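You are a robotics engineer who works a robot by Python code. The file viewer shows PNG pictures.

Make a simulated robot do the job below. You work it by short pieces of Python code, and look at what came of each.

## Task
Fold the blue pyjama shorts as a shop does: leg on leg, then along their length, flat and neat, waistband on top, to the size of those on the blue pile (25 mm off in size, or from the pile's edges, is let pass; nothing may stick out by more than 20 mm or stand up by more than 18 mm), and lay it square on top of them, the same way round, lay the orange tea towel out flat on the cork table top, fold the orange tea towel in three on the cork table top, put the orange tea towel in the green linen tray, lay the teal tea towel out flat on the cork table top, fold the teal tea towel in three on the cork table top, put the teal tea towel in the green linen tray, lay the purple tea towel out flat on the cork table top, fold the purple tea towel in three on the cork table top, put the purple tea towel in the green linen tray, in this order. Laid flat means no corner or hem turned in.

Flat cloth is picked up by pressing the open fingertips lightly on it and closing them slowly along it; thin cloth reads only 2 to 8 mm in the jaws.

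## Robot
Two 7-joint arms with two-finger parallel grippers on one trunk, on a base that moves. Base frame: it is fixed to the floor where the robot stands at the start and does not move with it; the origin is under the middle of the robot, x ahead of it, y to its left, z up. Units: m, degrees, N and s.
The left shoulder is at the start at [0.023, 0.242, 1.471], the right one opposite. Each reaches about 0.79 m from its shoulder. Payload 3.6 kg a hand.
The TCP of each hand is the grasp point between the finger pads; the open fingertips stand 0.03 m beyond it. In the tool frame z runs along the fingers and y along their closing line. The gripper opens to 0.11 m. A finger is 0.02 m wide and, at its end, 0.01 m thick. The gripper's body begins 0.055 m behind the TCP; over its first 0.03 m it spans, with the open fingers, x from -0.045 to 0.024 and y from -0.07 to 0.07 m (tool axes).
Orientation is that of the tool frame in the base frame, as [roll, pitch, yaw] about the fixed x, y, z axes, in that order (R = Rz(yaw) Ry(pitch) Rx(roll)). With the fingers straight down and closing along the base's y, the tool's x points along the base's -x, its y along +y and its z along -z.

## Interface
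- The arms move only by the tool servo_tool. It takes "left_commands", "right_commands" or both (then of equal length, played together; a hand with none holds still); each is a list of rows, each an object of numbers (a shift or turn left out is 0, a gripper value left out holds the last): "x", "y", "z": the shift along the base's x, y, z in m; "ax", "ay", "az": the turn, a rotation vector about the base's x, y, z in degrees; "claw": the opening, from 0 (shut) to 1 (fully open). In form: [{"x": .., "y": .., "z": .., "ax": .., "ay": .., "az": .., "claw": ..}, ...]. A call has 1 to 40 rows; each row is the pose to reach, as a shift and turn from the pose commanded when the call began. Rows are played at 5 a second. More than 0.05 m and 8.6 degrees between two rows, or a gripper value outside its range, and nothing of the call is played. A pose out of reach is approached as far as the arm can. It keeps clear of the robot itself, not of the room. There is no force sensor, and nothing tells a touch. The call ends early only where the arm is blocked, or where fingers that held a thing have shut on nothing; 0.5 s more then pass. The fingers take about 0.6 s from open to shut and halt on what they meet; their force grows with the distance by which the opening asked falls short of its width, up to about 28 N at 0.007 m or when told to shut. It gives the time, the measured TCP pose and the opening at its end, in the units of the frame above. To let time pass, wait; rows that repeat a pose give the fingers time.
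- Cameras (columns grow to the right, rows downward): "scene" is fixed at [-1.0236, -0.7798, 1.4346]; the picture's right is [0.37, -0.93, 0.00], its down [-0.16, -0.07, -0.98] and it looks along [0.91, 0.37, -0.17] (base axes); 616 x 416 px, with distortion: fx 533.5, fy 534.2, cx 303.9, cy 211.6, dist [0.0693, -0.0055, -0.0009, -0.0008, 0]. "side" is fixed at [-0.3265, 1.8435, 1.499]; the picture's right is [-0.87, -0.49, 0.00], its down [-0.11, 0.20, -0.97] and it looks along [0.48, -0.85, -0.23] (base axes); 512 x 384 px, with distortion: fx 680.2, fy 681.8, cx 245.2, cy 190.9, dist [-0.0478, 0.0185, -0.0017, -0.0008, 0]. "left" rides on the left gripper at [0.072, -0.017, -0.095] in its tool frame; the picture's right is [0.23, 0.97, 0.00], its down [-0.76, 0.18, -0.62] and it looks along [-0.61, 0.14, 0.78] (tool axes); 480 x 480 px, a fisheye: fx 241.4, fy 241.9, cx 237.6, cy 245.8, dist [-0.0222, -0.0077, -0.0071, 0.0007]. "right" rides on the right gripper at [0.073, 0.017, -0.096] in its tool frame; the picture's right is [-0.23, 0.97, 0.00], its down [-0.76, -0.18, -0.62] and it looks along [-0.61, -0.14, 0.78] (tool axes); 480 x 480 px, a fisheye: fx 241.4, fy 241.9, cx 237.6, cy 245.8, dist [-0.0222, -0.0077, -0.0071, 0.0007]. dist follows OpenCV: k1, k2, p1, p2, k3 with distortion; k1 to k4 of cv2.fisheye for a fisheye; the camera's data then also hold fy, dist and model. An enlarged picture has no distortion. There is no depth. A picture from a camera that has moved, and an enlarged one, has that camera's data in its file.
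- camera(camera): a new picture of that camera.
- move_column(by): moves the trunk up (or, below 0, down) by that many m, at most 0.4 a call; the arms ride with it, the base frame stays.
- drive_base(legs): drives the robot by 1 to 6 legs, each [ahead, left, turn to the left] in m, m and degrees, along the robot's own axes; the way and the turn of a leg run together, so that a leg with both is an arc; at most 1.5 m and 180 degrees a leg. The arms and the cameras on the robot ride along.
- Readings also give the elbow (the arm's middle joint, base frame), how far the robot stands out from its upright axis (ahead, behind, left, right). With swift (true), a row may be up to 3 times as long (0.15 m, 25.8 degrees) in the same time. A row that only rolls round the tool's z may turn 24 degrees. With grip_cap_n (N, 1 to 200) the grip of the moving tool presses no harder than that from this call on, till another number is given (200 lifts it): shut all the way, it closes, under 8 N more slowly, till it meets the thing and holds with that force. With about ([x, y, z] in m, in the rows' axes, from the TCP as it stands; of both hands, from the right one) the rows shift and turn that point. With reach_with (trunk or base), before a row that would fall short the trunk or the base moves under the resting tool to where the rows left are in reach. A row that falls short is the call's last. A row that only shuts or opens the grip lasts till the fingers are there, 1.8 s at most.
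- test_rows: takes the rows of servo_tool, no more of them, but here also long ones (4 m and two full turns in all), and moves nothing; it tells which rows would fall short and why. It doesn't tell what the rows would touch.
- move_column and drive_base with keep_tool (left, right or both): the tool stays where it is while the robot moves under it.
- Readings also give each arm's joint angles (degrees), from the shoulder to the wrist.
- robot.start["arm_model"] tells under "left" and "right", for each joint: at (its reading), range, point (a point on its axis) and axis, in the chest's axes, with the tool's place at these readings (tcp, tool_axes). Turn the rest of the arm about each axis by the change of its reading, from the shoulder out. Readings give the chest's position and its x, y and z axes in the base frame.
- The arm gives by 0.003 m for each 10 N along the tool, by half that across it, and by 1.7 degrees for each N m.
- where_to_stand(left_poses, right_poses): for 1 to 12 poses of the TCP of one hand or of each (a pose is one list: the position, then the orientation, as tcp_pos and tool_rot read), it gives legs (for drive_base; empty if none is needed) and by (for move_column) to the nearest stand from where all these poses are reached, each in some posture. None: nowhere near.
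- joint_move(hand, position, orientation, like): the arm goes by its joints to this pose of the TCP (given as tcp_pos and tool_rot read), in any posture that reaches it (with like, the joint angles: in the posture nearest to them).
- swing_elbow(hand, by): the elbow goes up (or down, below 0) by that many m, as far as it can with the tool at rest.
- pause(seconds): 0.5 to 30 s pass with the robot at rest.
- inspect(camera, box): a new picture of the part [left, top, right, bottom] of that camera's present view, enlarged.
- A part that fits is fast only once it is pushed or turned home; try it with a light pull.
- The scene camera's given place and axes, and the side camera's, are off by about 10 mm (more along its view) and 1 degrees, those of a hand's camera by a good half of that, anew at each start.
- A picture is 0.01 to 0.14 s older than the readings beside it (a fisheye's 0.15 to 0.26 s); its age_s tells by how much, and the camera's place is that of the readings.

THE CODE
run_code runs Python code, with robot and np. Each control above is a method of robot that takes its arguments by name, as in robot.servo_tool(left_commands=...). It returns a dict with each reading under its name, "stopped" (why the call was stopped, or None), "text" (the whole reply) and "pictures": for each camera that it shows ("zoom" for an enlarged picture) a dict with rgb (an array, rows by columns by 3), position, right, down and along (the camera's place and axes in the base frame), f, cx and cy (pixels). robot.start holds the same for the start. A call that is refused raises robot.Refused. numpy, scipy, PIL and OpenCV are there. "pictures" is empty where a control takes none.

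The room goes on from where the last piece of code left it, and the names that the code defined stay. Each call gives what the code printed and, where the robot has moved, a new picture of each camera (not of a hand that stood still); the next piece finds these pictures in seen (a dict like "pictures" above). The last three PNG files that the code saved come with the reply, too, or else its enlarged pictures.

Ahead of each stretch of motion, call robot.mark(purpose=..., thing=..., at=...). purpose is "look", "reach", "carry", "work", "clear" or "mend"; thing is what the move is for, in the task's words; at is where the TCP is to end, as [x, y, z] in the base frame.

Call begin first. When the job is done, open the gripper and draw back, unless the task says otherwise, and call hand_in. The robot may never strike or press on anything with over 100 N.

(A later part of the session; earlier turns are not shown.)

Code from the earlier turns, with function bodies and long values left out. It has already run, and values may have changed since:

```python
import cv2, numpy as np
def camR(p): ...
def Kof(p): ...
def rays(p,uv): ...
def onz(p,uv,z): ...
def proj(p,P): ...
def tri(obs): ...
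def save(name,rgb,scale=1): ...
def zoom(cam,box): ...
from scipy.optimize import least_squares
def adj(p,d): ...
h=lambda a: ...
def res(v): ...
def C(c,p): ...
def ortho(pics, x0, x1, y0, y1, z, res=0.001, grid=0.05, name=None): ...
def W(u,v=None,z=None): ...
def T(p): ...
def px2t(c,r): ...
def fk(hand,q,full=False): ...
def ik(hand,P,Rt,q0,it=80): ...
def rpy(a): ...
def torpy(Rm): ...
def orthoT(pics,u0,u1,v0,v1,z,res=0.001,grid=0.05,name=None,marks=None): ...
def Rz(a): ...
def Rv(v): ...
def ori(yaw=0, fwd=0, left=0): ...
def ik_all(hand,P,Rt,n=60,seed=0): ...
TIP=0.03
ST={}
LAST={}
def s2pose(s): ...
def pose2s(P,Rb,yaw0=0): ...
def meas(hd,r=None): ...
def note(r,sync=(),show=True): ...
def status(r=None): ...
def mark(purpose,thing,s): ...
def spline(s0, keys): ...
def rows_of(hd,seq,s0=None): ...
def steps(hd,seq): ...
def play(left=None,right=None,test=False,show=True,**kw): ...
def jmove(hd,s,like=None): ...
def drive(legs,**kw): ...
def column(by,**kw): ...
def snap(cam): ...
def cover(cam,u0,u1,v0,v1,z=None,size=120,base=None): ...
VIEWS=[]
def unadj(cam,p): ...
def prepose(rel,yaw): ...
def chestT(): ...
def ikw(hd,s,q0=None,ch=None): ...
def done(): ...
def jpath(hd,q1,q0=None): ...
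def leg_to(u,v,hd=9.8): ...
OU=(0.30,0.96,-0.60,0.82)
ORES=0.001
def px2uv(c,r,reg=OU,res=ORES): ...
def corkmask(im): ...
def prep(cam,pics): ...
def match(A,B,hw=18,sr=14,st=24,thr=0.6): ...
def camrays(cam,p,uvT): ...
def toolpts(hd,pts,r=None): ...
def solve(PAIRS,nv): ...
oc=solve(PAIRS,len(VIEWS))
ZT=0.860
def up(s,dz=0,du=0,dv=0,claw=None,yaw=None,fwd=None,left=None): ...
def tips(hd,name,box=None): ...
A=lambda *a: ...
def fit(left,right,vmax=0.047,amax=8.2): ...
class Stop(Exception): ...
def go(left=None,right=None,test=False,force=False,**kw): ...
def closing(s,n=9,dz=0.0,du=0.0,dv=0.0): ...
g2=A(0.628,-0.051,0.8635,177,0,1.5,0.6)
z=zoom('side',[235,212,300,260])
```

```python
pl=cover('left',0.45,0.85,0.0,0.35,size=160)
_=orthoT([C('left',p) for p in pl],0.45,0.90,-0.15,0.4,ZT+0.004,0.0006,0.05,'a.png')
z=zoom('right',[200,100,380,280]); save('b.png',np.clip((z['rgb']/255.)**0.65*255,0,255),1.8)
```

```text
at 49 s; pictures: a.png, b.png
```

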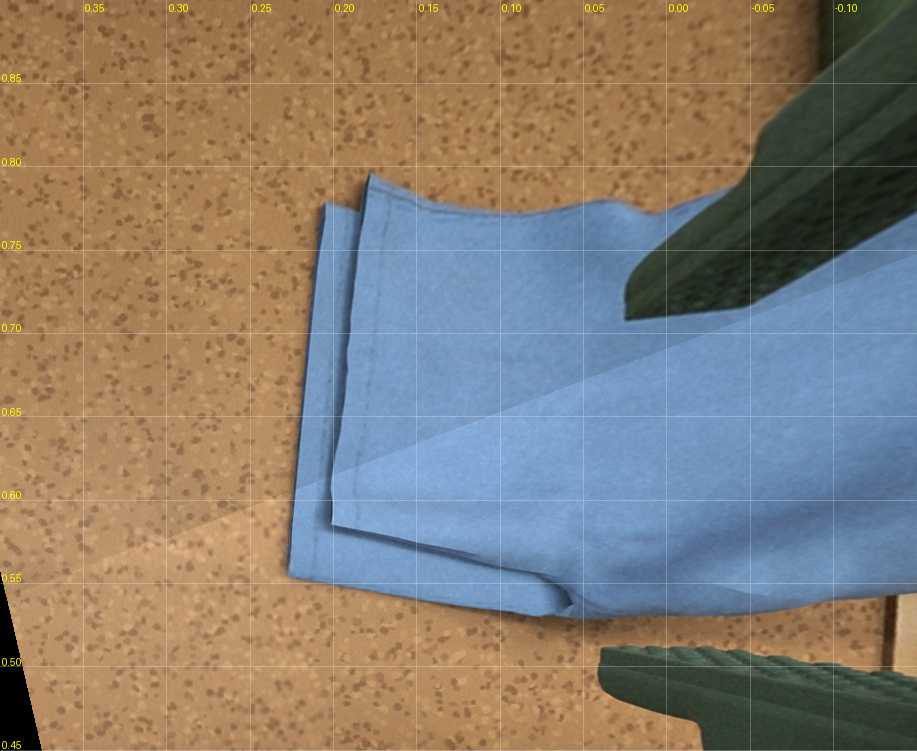

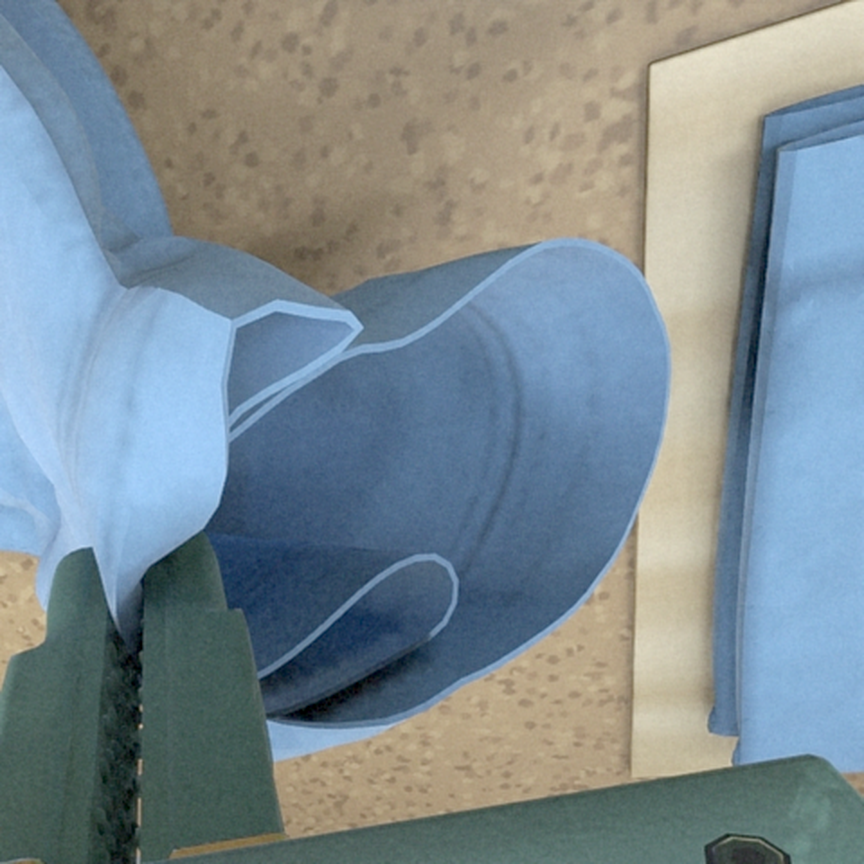

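```python
def hinge(u,v,z,yaw,t,claw=0,side=1):
    a=np.radians(yaw-90*side); return A(u,v,z,yaw,t*np.cos(a),t*np.sin(a),claw)
mark('carry','blue pyjama shorts',A(0.54,-0.27,1.32))
kR=[(7,hinge(0.54,-0.01,1.21,165,22)),(6,hinge(0.50,-0.05,1.31,145,32)),(12,hinge(0.54,-0.268,1.32,87,42))]
kL=[(7,A(0.53,0.21,1.10,-90,5,-22,0.6)),(6,A(0.50,0.17,1.11,-90,5,-32,0.6)),(12,A(0.50,0.06,1.10,-90,5,-42,0.6))]
r=go(kL,kR)
robot.pause(seconds=1)
save('a.png',zoom('scene',[220,120,440,330])['rgb'],1.6); save('b.png',zoom('side',[230,60,420,270])['rgb'],2); tips('left','c.png',[100,40,380,320])
```

```text
every row is in reach
left rows 25 max step [0.011 1.88 ]
right rows 25 max step [0.025 6.027]
left tip [0.5009 0.0601 1.099 ] ang [-90.    4.9 -41.9] gap 0.0648 err [ 0.0009  0.0001 -0.001 ] q [ 68  37 -60 122 106 -82  11] elb [0.4  0.46 1.16]
right tip [ 0.5399 -0.2675  1.3199] ang [87.2 41.6 -2.3] gap 0.004 err [-0.0001  0.0005 -0.0001] q [ 126   71  -78  125  127 -117    5] elb [ 0.26 -0.47  1.34]
t 54.8 chest [0.134 0.055 1.271] base [0.0938, 0.0668, 9.9]
at 57 s; pictures: scene, right, left, side, a.png, b.png, c.png
```

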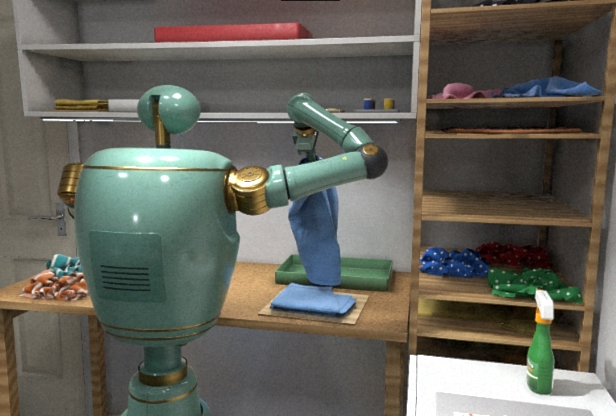

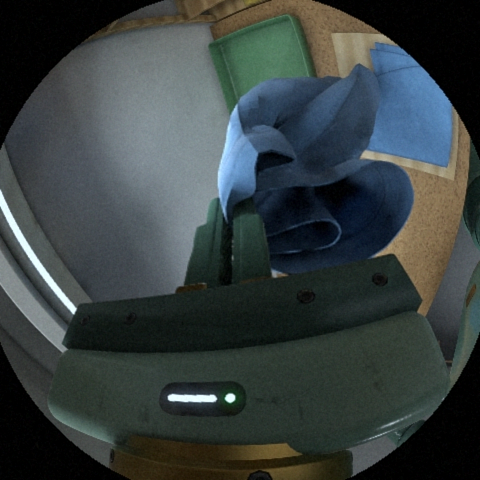

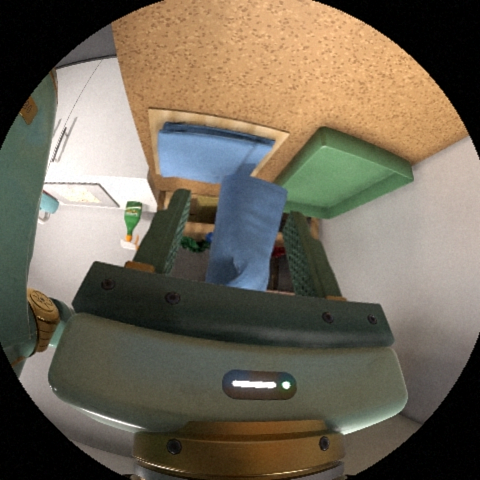

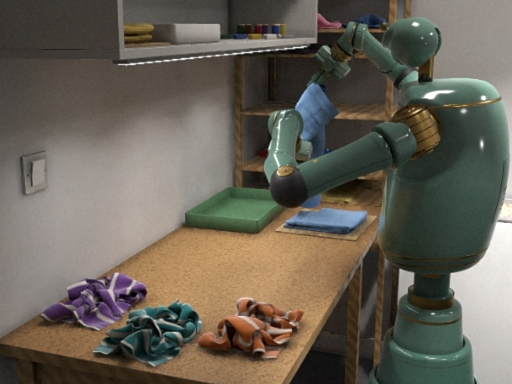

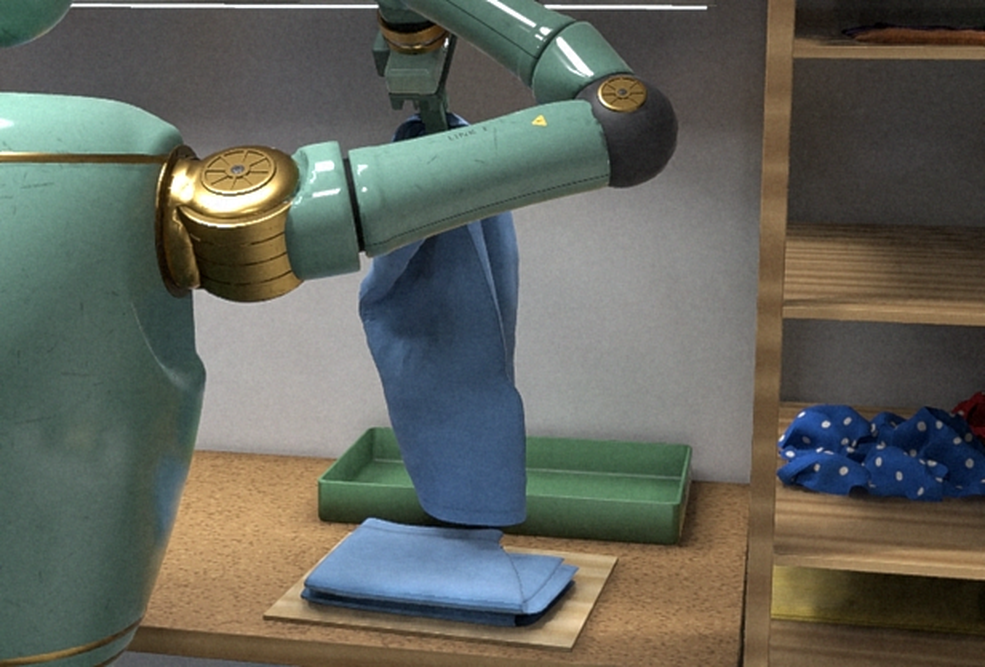

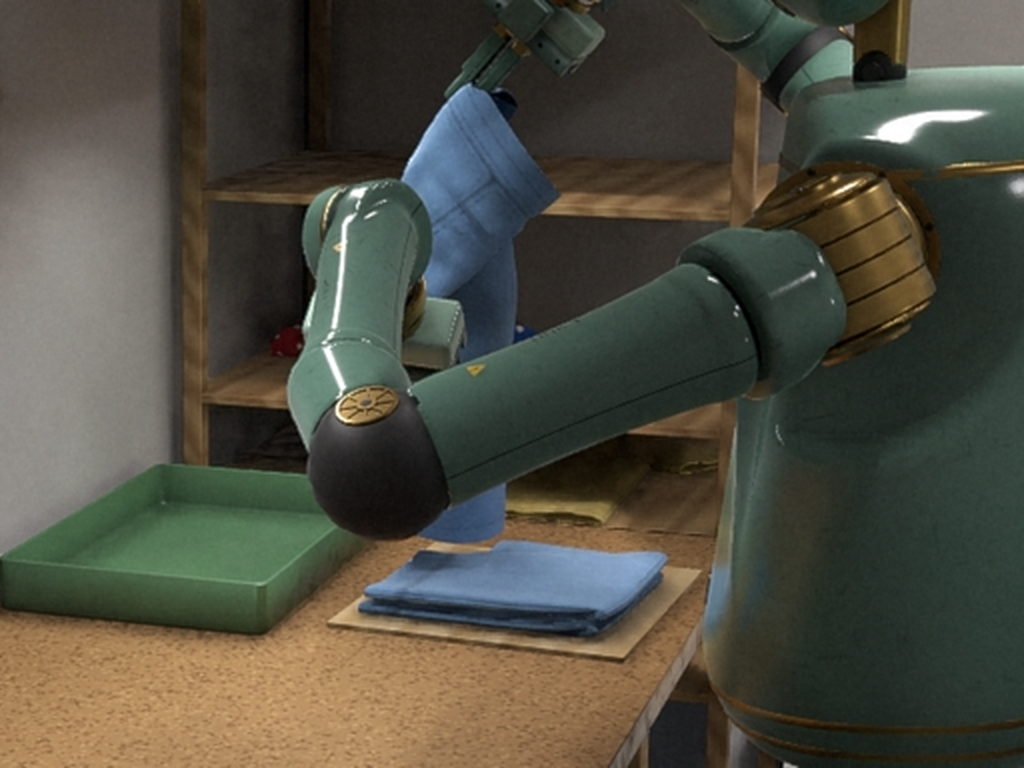

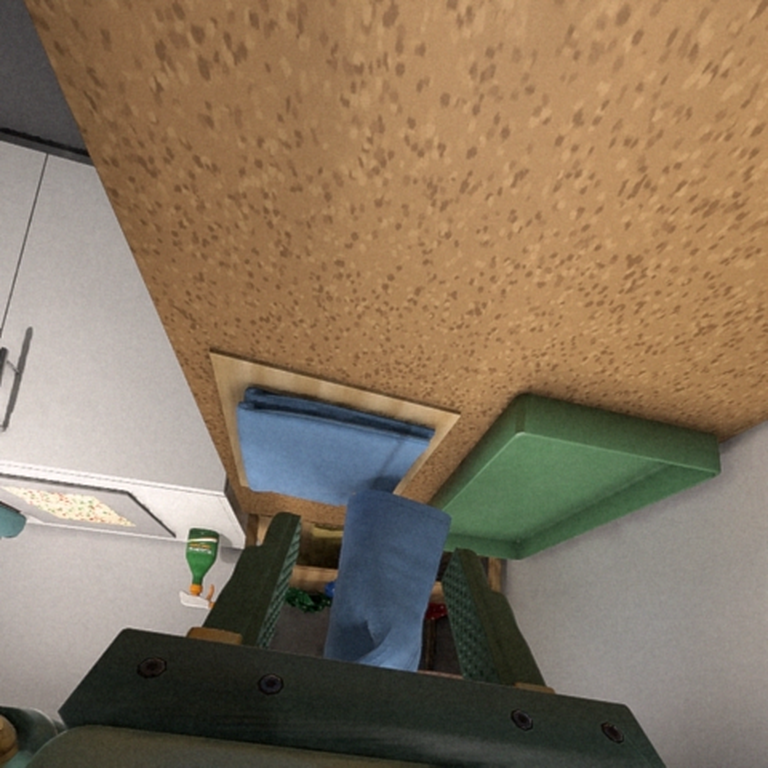

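```python
def gam(a,g=0.7): return np.clip((a/255.)**g*255,0,255)
save('a.png',gam(zoom('scene',[260,175,380,300])['rgb']),1.8)
save('b.png',gam(zoom('right',[200,50,430,280])['rgb']),2)
save('c.png',gam(zoom('left',[190,165,310,295])['rgb']),2)
```

```text
at 60 s; pictures: a.png, b.png, c.png
```

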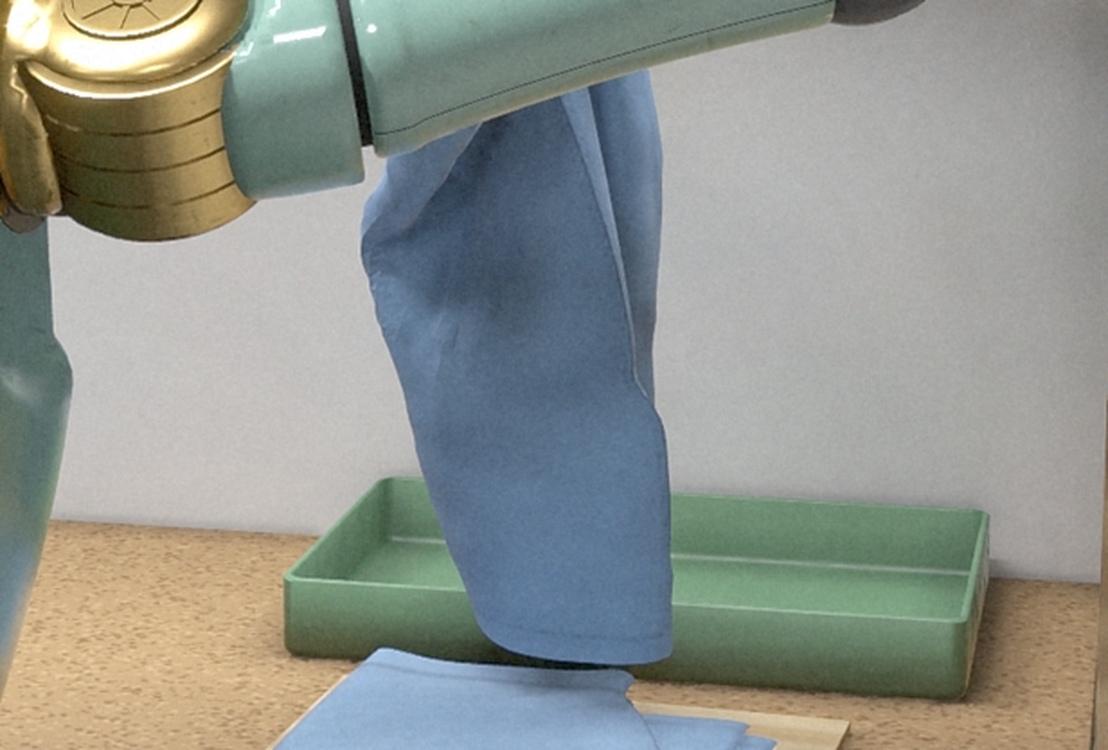

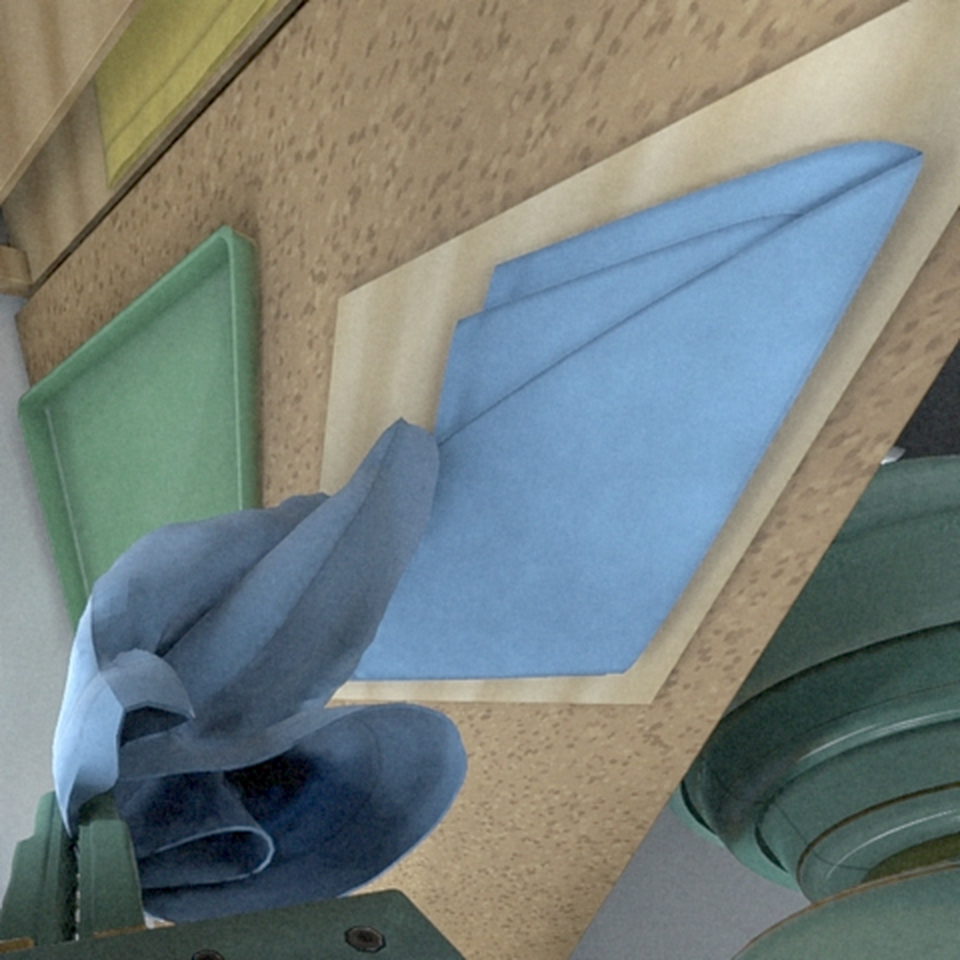

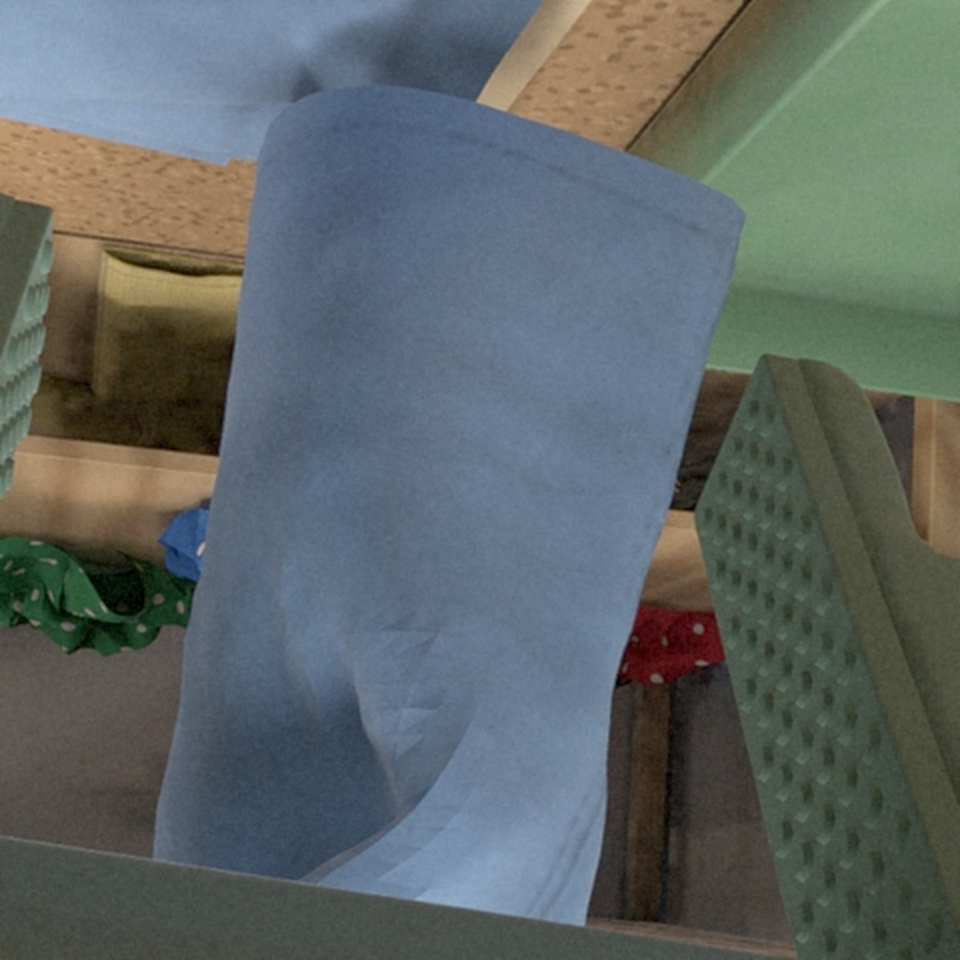

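```python
HP=np.array([[x,y,z] for x in(-0.045,0.024) for y in(-0.07,0.07) for z in(-0.055,-0.11)]+[[0.095,y,z] for y in(-0.035,0.035) for z in(-0.085,-0.135)]+[[x,y,0.03] for x in(-.01,.01) for y in (-.02,.02)])
def room(P):
    # clearance of table-frame points to cabinet, wall, shelf (not the table top)
    P=np.atleast_2d(P); u,v,z=P.T
    def box(lo,hi): 
        d=np.maximum(np.maximum(np.array(lo)-P,P-np.array(hi)),0); return np.linalg.norm(d,axis=1)
    return dict(cab=box([0.605,-0.59,1.432],[1.0,0.82,2.2]),wall=0.945-u,shelf=box([0.32,-1.1,0],[1.0,-0.59,2.2]))
def check(hd,seq,every=2,q=None):
    q=LAST[hd+'_joint angles'] if q is None else q; c,Rc=chestT(); best={}; emax=0
    for i,s in list(enumerate(seq))[::every]+[(len(seq)-1,seq[-1])]:
        P,Rb=s2pose(s); q,e,pts=ik(hd,Rc.T@(P-c),Rc.T@Rb,q,60); emax=max(emax,e); pts=T(c+pts@Rc.T)
        hp=T(P+HP@Rb.T); arm=np.array([pts[3]+(pts[5]-pts[3])*t for t in np.linspace(0,1,5)]+[pts[6]])
        for nm,pp,rad in(('hand',hp,0),('arm',arm,0.055)):
            for k,d in room(pp).items():
                m=d.min()-rad
                if m<best.get(nm+'-'+k,(9,))[0]: best[nm+'-'+k]=(round(float(m),3),i)
        m=hp[:12,2].min()-ZT
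        if m<best.get('body-table',(9,))[0]: best['body-table']=(round(float(m),3),i)
    print(hd,'ik err',round(emax,4),{k:v for k,v in best.items() if v[0]<0.08})
def plan(kL=None,kR=None):
    l,r=fit(kL,kR)
    for hd,s in(('left',l),('right',r)):
        if s is not None: check(hd,s)
    return play(l,r,test=True)
kR=[(10,hinge(0.56,0.02,1.31,105,55)),(7,hinge(0.75,0.11,1.275,112,70)),(5,hinge(0.70,0.115,1.215,110,62)),(8,hinge(0.55,0.115,1.12,100,40)),(7,hinge(0.43,0.11,1.06,90,20))]
kL=[(10,A(0.50,0.36,1.12,-90,8,-25,0.6)),(7,A(0.57,0.42,1.10,-90,10,-22,0.6)),(5,A(0.57,0.42,1.10,-90,10,-22,0.6)),(8,A(0.57,0.42,1.10,-90,10,-22,0.6)),(7,A(0.57,0.42,1.10,-90,10,-22,0.6))]
r=plan(kL,kR)
```

```text
left ik err 0.0001 {}
right ik err 0.0001 {'hand-cab': (0.026, 14), 'arm-cab': (0.032, 14), 'arm-shelf': (0.078, 0)}
left rows 37 max step [0.036 2.114]
right rows 37 max step [0.042 3.914]
every row is in reach
at 60 s; pictures: scene, side
```

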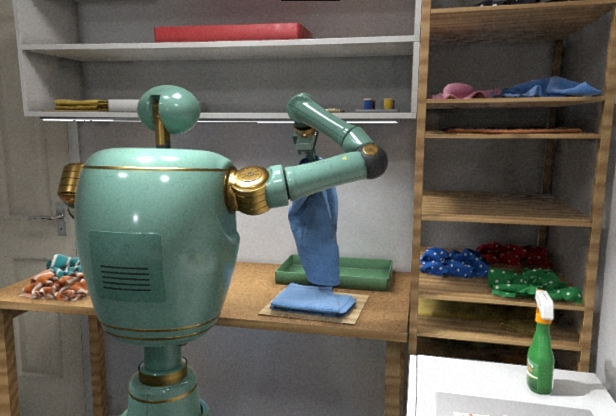

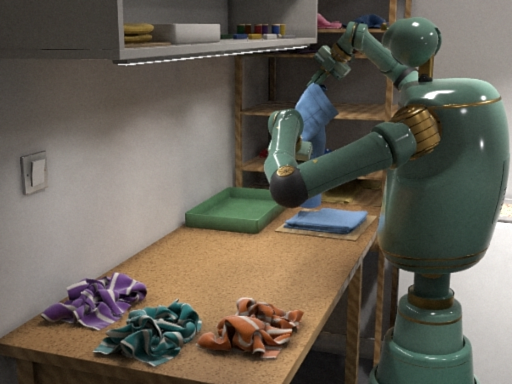

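```python
kR[0]=(10,hinge(0.55,0.02,1.305,105,57)); kR[1]=(7,hinge(0.745,0.11,1.265,112,72))
mark('mend','blue pyjama shorts',kR[-1][1])
r=go(kL,kR)
save('a.png',zoom('side',[130,130,390,325])['rgb'],2)
pl=cover('left',0.4,0.9,-0.1,0.3,size=160)
_=orthoT([C('left',p) for p in pl],0.35,0.95,-0.2,0.4,ZT+0.006,0.0007,0.05,'b.png')
save('c.png',gam(zoom('right',[90,30,390,330])['rgb']),2)
```

```text
every row is in reach
left rows 37 max step [0.036 2.114]
right rows 37 max step [0.044 3.914]
left tip [0.5704 0.4201 1.0998] ang [-90.   10.  -22.1] gap 0.0648 err [ 0.0004  0.0001 -0.0002] q [  68   72  -50  100  133 -104  -32] elb [0.26 0.59 1.23]
right tip [0.4312 0.111  1.0598] ang [90.  20.1 -0.2] gap 0.004 err [ 0.0012  0.001  -0.0002] q [ 105   -1  -98  118  112 -107   64] elb [ 0.46 -0.15  1.32]
t 68.1 chest [0.134 0.055 1.27 ] base [0.0938, 0.0668, 9.9]
at 68 s; pictures: scene, right, left, side, a.png, b.png, c.png
```

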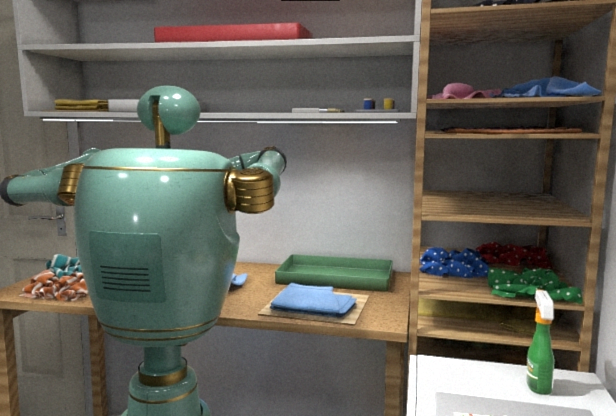

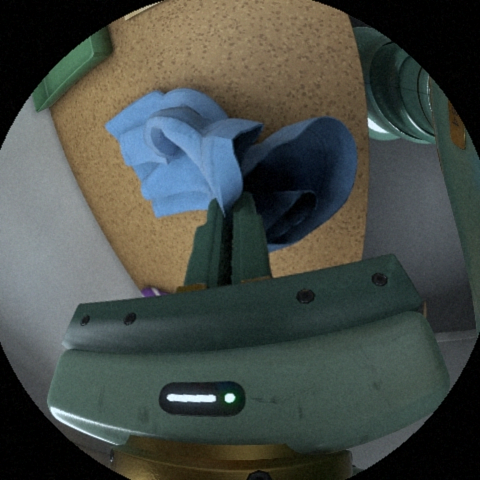

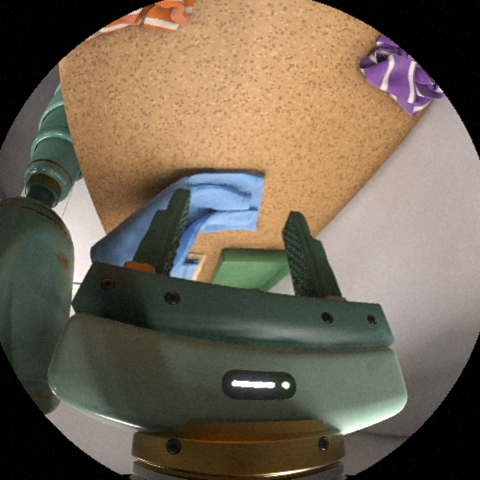

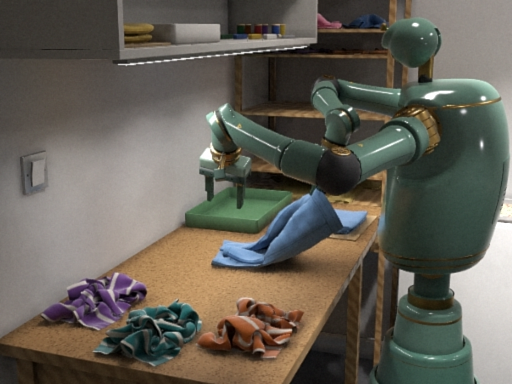

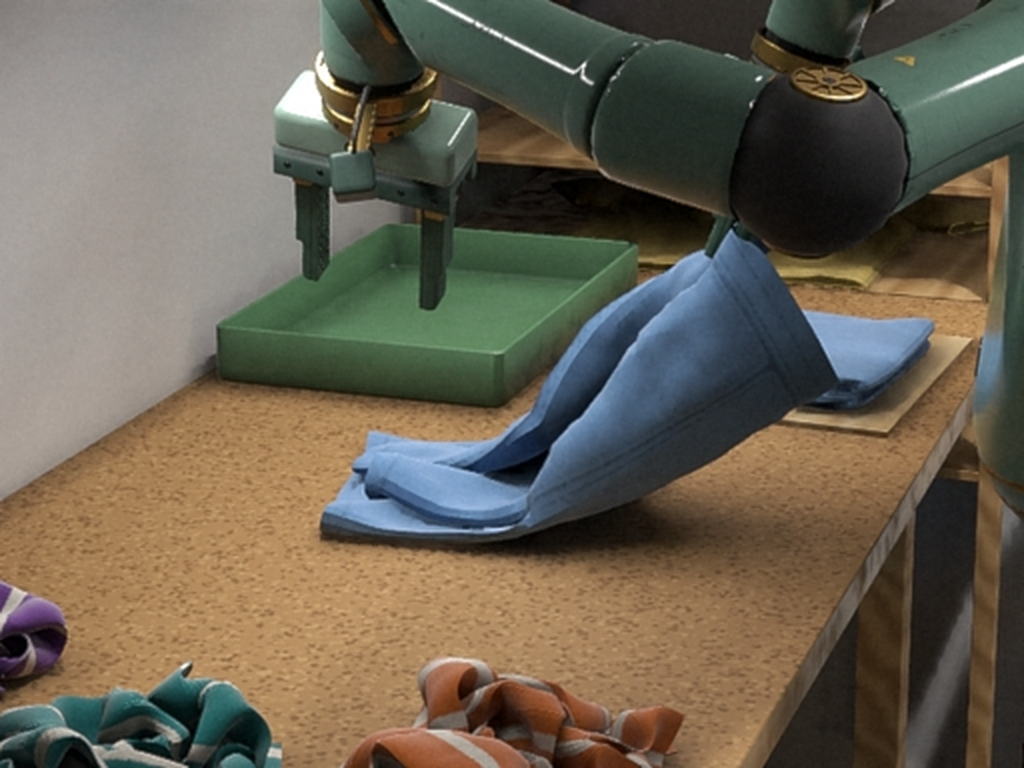

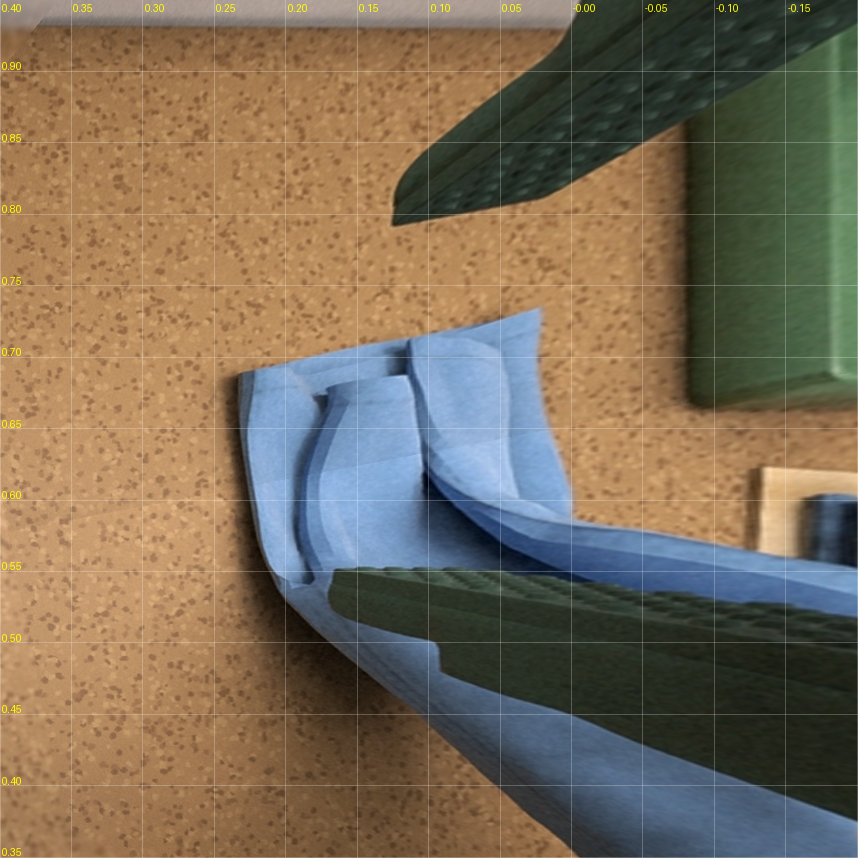

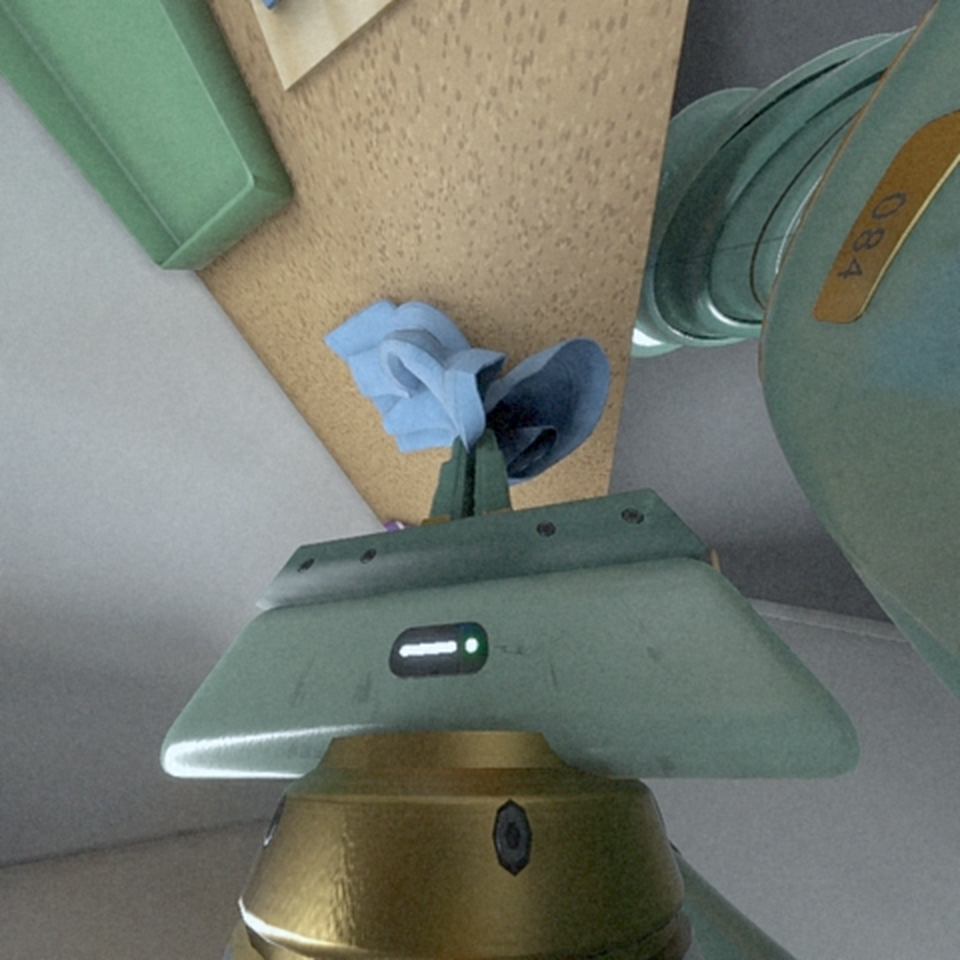

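```python
za=zoom('side',[205,222,285,282]); zb=zoom('left',[185,155,275,245]); zc=zoom('right',[95,75,245,225])
save('a.png',gam(za['rgb'],.85),2); save('b.png',gam(zb['rgb'],.9),2); save('c.png',gam(zc['rgb'],.9),2)
```

```text
at 68 s; pictures: a.png, b.png, c.png
```

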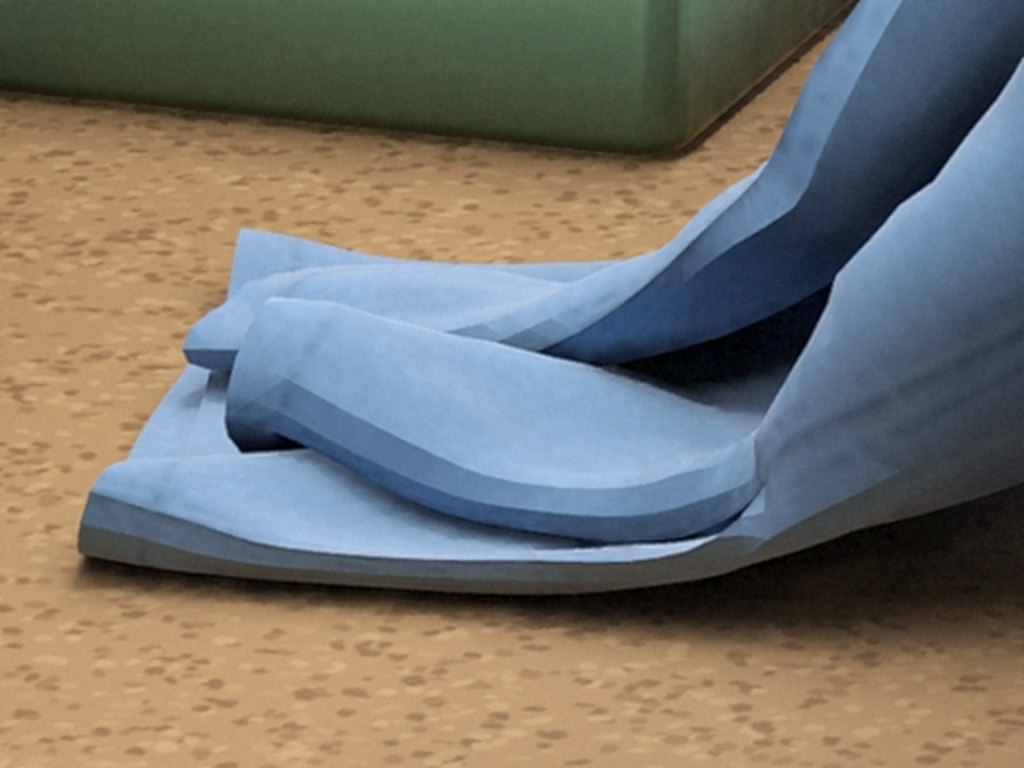

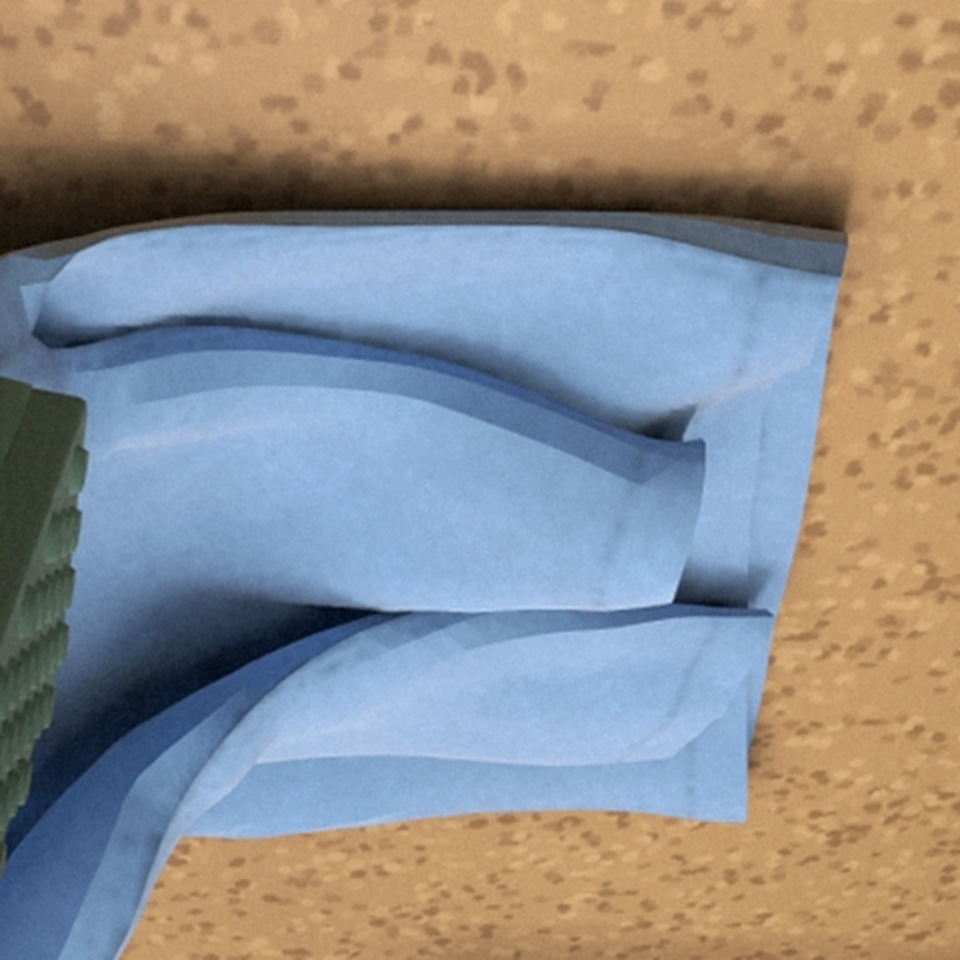

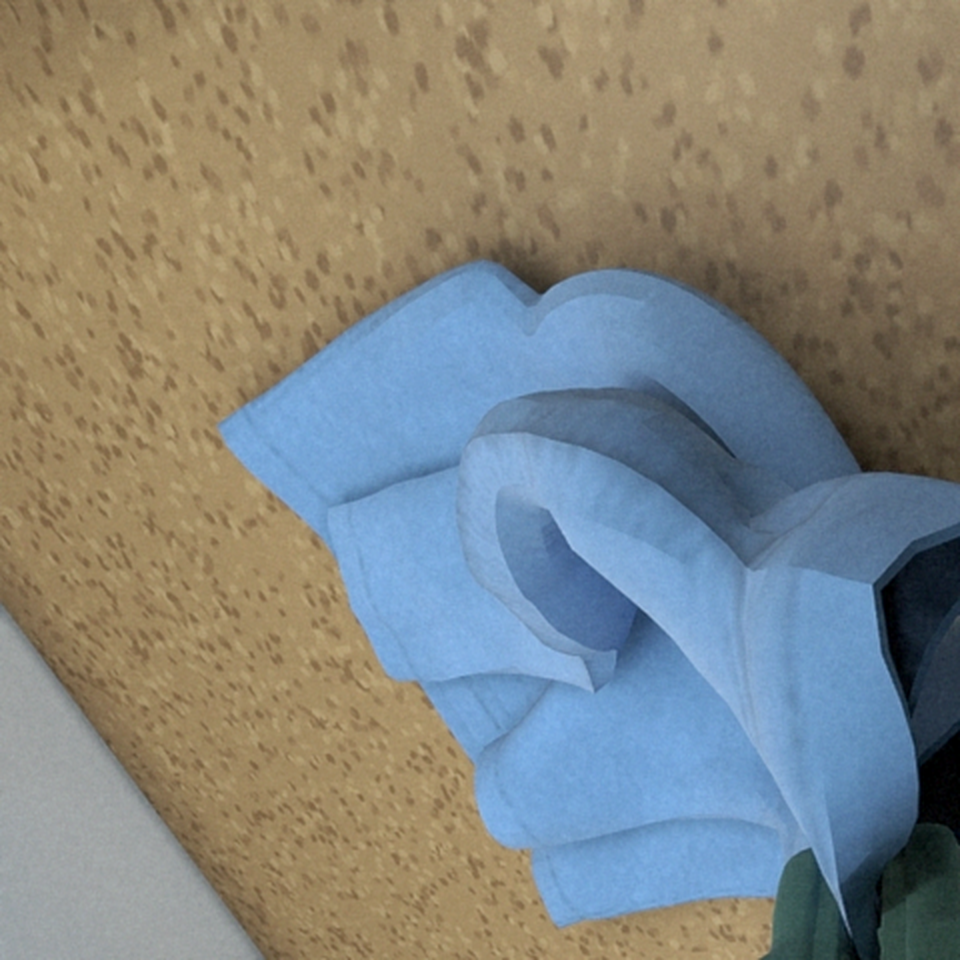

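```python
def TRI(*obs):
    X,e=tri([(C(c,p),h(uv)) for c,p,uv in obs]); return np.round(T(X),4),np.round(e,4)
print('lower outer',TRI(('side',za,(240,230)),('left',zb,(746,821)),('right',zc,(220,427))),TRI(('left',zb,(746,821)),('right',zc,(220,427))))
print('lower inner',TRI(('side',za,(80,540)),('left',zb,(846,240)),('right',zc,(558,926))),TRI(('left',zb,(846,240)),('right',zc,(558,926))))
print('flap corner',TRI(('side',za,(184,350)),('left',zb,(772,617)),('right',zc,(395,680))),TRI(('left',zb,(772,617)),('right',zc,(395,680))))
print('upper inner',TRI(('side',za,(228,415)),('left',zb,(704,445)),('right',zc,(510,847))))
print('notch',TRI(('left',zb,(390,613)),('right',zc,(594,691))))
print(T(onz(C('side',za),[h((80,556)),h((670,155))],0.851)))
```

```text
lower outer (array([0.7364, 0.0238, 0.8676]), array([0.0029, 0.002 , 0.0044])) (array([0.7357, 0.0245, 0.8701]), array([0.003, 0.003]))
lower inner (array([0.6917, 0.2339, 0.8684]), array([0.0066, 0.0035, 0.0089])) (array([0.6912, 0.2339, 0.8738]), array([0.0056, 0.0056]))
flap corner (array([0.7139, 0.1165, 0.8696]), array([0.0037, 0.0026, 0.0058])) (array([0.7134, 0.1169, 0.8726]), array([0.0039, 0.0039]))
upper inner (array([0.6773, 0.1856, 0.8824]), array([0.0064, 0.005 , 0.0111]))
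notch (array([0.618 , 0.1281, 0.8832]), array([0.0015, 0.0015]))
[[ 0.6976  0.2146  0.851 ]
 [ 0.6728 -0.1109  0.851 ]]
at 68 s; pictures: none, as the robot has not moved
```

```python
ZT=0.860
SH=(int(round((OU[1]-OU[0])/ORES)),int(round((OU[3]-OU[2])/ORES)))
def prep2(pics,cam):
    im=orthoT(pics,*OU,ZT,ORES)[:SH[0],:SH[1]]
    m=corkmask(im); g=cv2.cvtColor(im,cv2.COLOR_RGB2GRAY).astype(np.float32)
    g=(cv2.GaussianBlur(g,(0,0),1.0)-cv2.GaussianBlur(g,(0,0),6))/(cv2.GaussianBlur(g,(0,0),6)+5)*100
    rr,cc=np.mgrid[:im.shape[0],:im.shape[1]]; uv=px2uv(cc,rr)
    m&=(uv[...,0]>0.325)&(uv[...,0]<0.935)&(uv[...,1]>-0.57)&(uv[...,1]<0.8)&~((uv[...,0]<0.64)&(uv[...,1]<-0.12)&(uv[...,1]>-0.47))
    m=cv2.morphologyEx(m.astype(np.uint8),cv2.MORPH_CLOSE,np.ones((5,5),np.uint8)); m=cv2.erode(m,np.ones((11,11),np.uint8))>0
    cp=T(pics[0]['position']); d2=(uv[...,0]-cp[0])**2+(uv[...,1]-cp[1])**2+(cp[2]-ZT)**2; foot=d2/(cp[2]-ZT)
    return im,g,m,foot
MAPg=np.zeros(SH,np.float32); MAPf=np.full(SH,9.,np.float32)
def addmap(pre,only_new=False):
    im,g,m,foot=pre; k=m&((MAPf>8) if only_new else (foot<MAPf*0.8)); MAPg[k]=g[k]; MAPf[k]=foot[k]
pv=oc.x[14:].reshape(-1,6)
for k,(cam,pics) in enumerate(VIEWS):
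    addmap(prep2([adj(C(cam,p),pv[k]) for p in pics[1:]],cam))
def reg(cam,pics,add=True,show=True,sr=16,prior=(0.004,0.8)):
    base=[C(cam,p) for p in pics]; d=np.zeros(6)
    for it in range(2):
        cur=[adj(p,d) for p in base]; pre=prep2(cur[1:] if len(cur)>1 else cur,cam)
        M=match(pre[:3],(None,MAPg,MAPf<8),hw=16,sr=sr if it==0 else 5,st=20,thr=0.55)
        if len(M)<6:
            if show: print(cam,'reg: too few',len(M))
            return d
        a=W(np.c_[px2uv(M[:,0],M[:,1]),np.full(len(M),ZT)]); b=W(np.c_[px2uv(M[:,2],M[:,3]),np.full(len(M),ZT)])
        dc=(a-cur[0]['position'])@camR(cur[0])
        def res(x):
            q=adj(base[0],x); D=dc@camR(q).T; Hh=q['position']+D*((ZT-q['position'][2])/D[:,2])[:,None]
            return np.r_[((Hh-b)[:,:2]/0.0007).ravel(),x[:3]/prior[0],x[3:]/np.radians(prior[1])]
        o=least_squares(res,d,loss='cauchy',x_scale=0.003); d=o.x
    if add: addmap(prep2([adj(p,d) for p in base[1:]],cam),only_new=True)
    if show:
        s=''
        if cam in('left','right'):
            tp=toolpts(cam,[[0,0,TIP]])[0]; q=adj(base[0],d); tp2=q['position']+camR(q)@camR(base[0]).T@(tp-base[0]['position'])
            s='true-told tip mm '+str(np.round(T(tp2-tp)*1000,1))
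        print(cam,'reg n',len(M),'med',round(float(np.median(np.abs(o.fun[:-6])))*0.7,2),'mm; rot',np.round(np.degrees(T(camR(base[0])@d[3:])),2),s)
    return d
DV={'left':np.zeros(6),'right':np.zeros(6),'side':np.zeros(6),'scene':np.zeros(6)}
def CC(cam,p): return adj(C(cam,p),DV[cam])
def look(cam,u0=0.33,u1=0.93,v0=-0.3,v1=0.8,size=160,add=True):
    pics=cover(cam,u0,u1,v0,v1,size=size); DV[cam]=reg(cam,pics,add); return [CC(cam,p) for p in pics]
pl=look('left'); pr=look('right')
def TRI(*obs):
    X,e=tri([(CC(c,p),h(uv)) for c,p,uv in obs]); return np.round(T(X),4),np.round(e,4)
print('lower outer',TRI(('left',zb,(746,821)),('right',zc,(220,427))))
print('lower inner',TRI(('left',zb,(846,240)),('right',zc,(558,926))))
print('flap corner',TRI(('left',zb,(772,617)),('right',zc,(395,680))))
print('notch',TRI(('left',zb,(390,613)),('right',zc,(594,691))))
save('a.png',np.clip(128+MAPg*6,0,255))
```

```text
left reg n 231 med 0.11 mm; rot [-0.28  0.   -0.03] true-told tip mm [-2.1 -1.5  2.4]
right reg n 282 med 0.14 mm; rot [0.14 0.16 0.37] true-told tip mm [-4.6 -0.8 -0.9]
lower outer (array([0.7302, 0.0254, 0.8735]), array([0.0005, 0.0005]))
lower inner (array([0.686 , 0.2333, 0.8762]), array([0.0023, 0.0023]))
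flap corner (array([0.7081, 0.117 , 0.8755]), array([0.0005, 0.0005]))
notch (array([0.6132, 0.1274, 0.886 ]), array([0.0045, 0.0045]))
at 68 s; pictures: a.png
```

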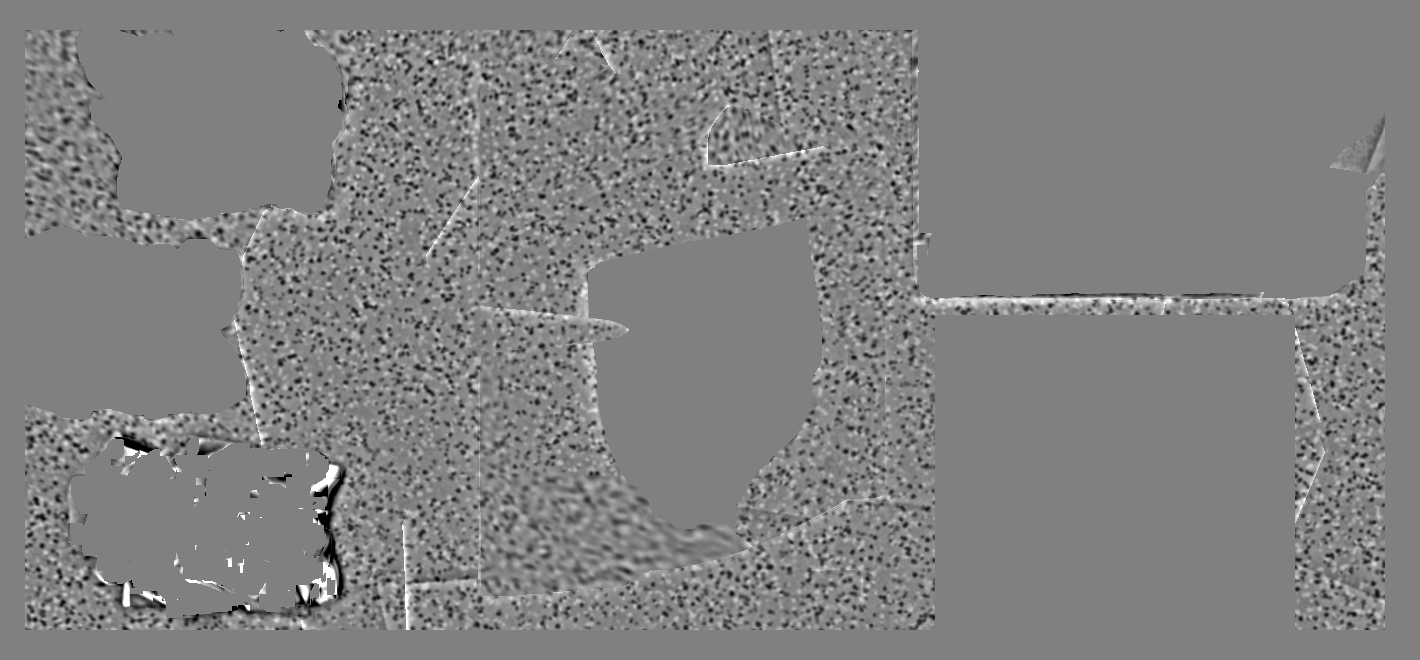

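```python
gL=A(0.692,0.110,0.871,-186,8,-12,0.45)
mark('mend','blue pyjama shorts',gL)
kL=[(10,A(0.66,0.22,1.02,-155,8,-16,0.5)),(8,up(gL,0.045,-0.006,0.009))]
r=go(left=kL)
pl=look('left',0.5,0.9,-0.1,0.35)
save('a.png',gam(zoom('left',[130,110,350,330])['rgb'],.85),2); za=zoom('side',[185,200,305,290]); save('b.png',za['rgb'],2)
```

```text
every row is in reach
left rows 18 max step [0.027 7.598]
left tip [0.6863 0.1189 0.916 ] ang [-186.1    7.7  -11.9] gap 0.0496 err [ 0.0003 -0.0001  0.    ] q [  64   12  -59   65   86  -98 -114] elb [0.43 0.34 1.12]
right tip [0.4312 0.1108 1.0597] ang [90.1 20.1 -0.1] gap 0.004 err [ 0.0012  0.0008 -0.0003] q [ 105   -1  -98  118  112 -107   64] elb [ 0.46 -0.15  1.32]
t 72.2 chest [0.134 0.055 1.27 ] base [0.0938, 0.0668, 9.9]
left reg n 281 med 0.18 mm; rot [-0.46  0.13  0.07] true-told tip mm [-2.1 -0.9  4. ]
at 72 s; pictures: scene, left, side, a.png, b.png
```

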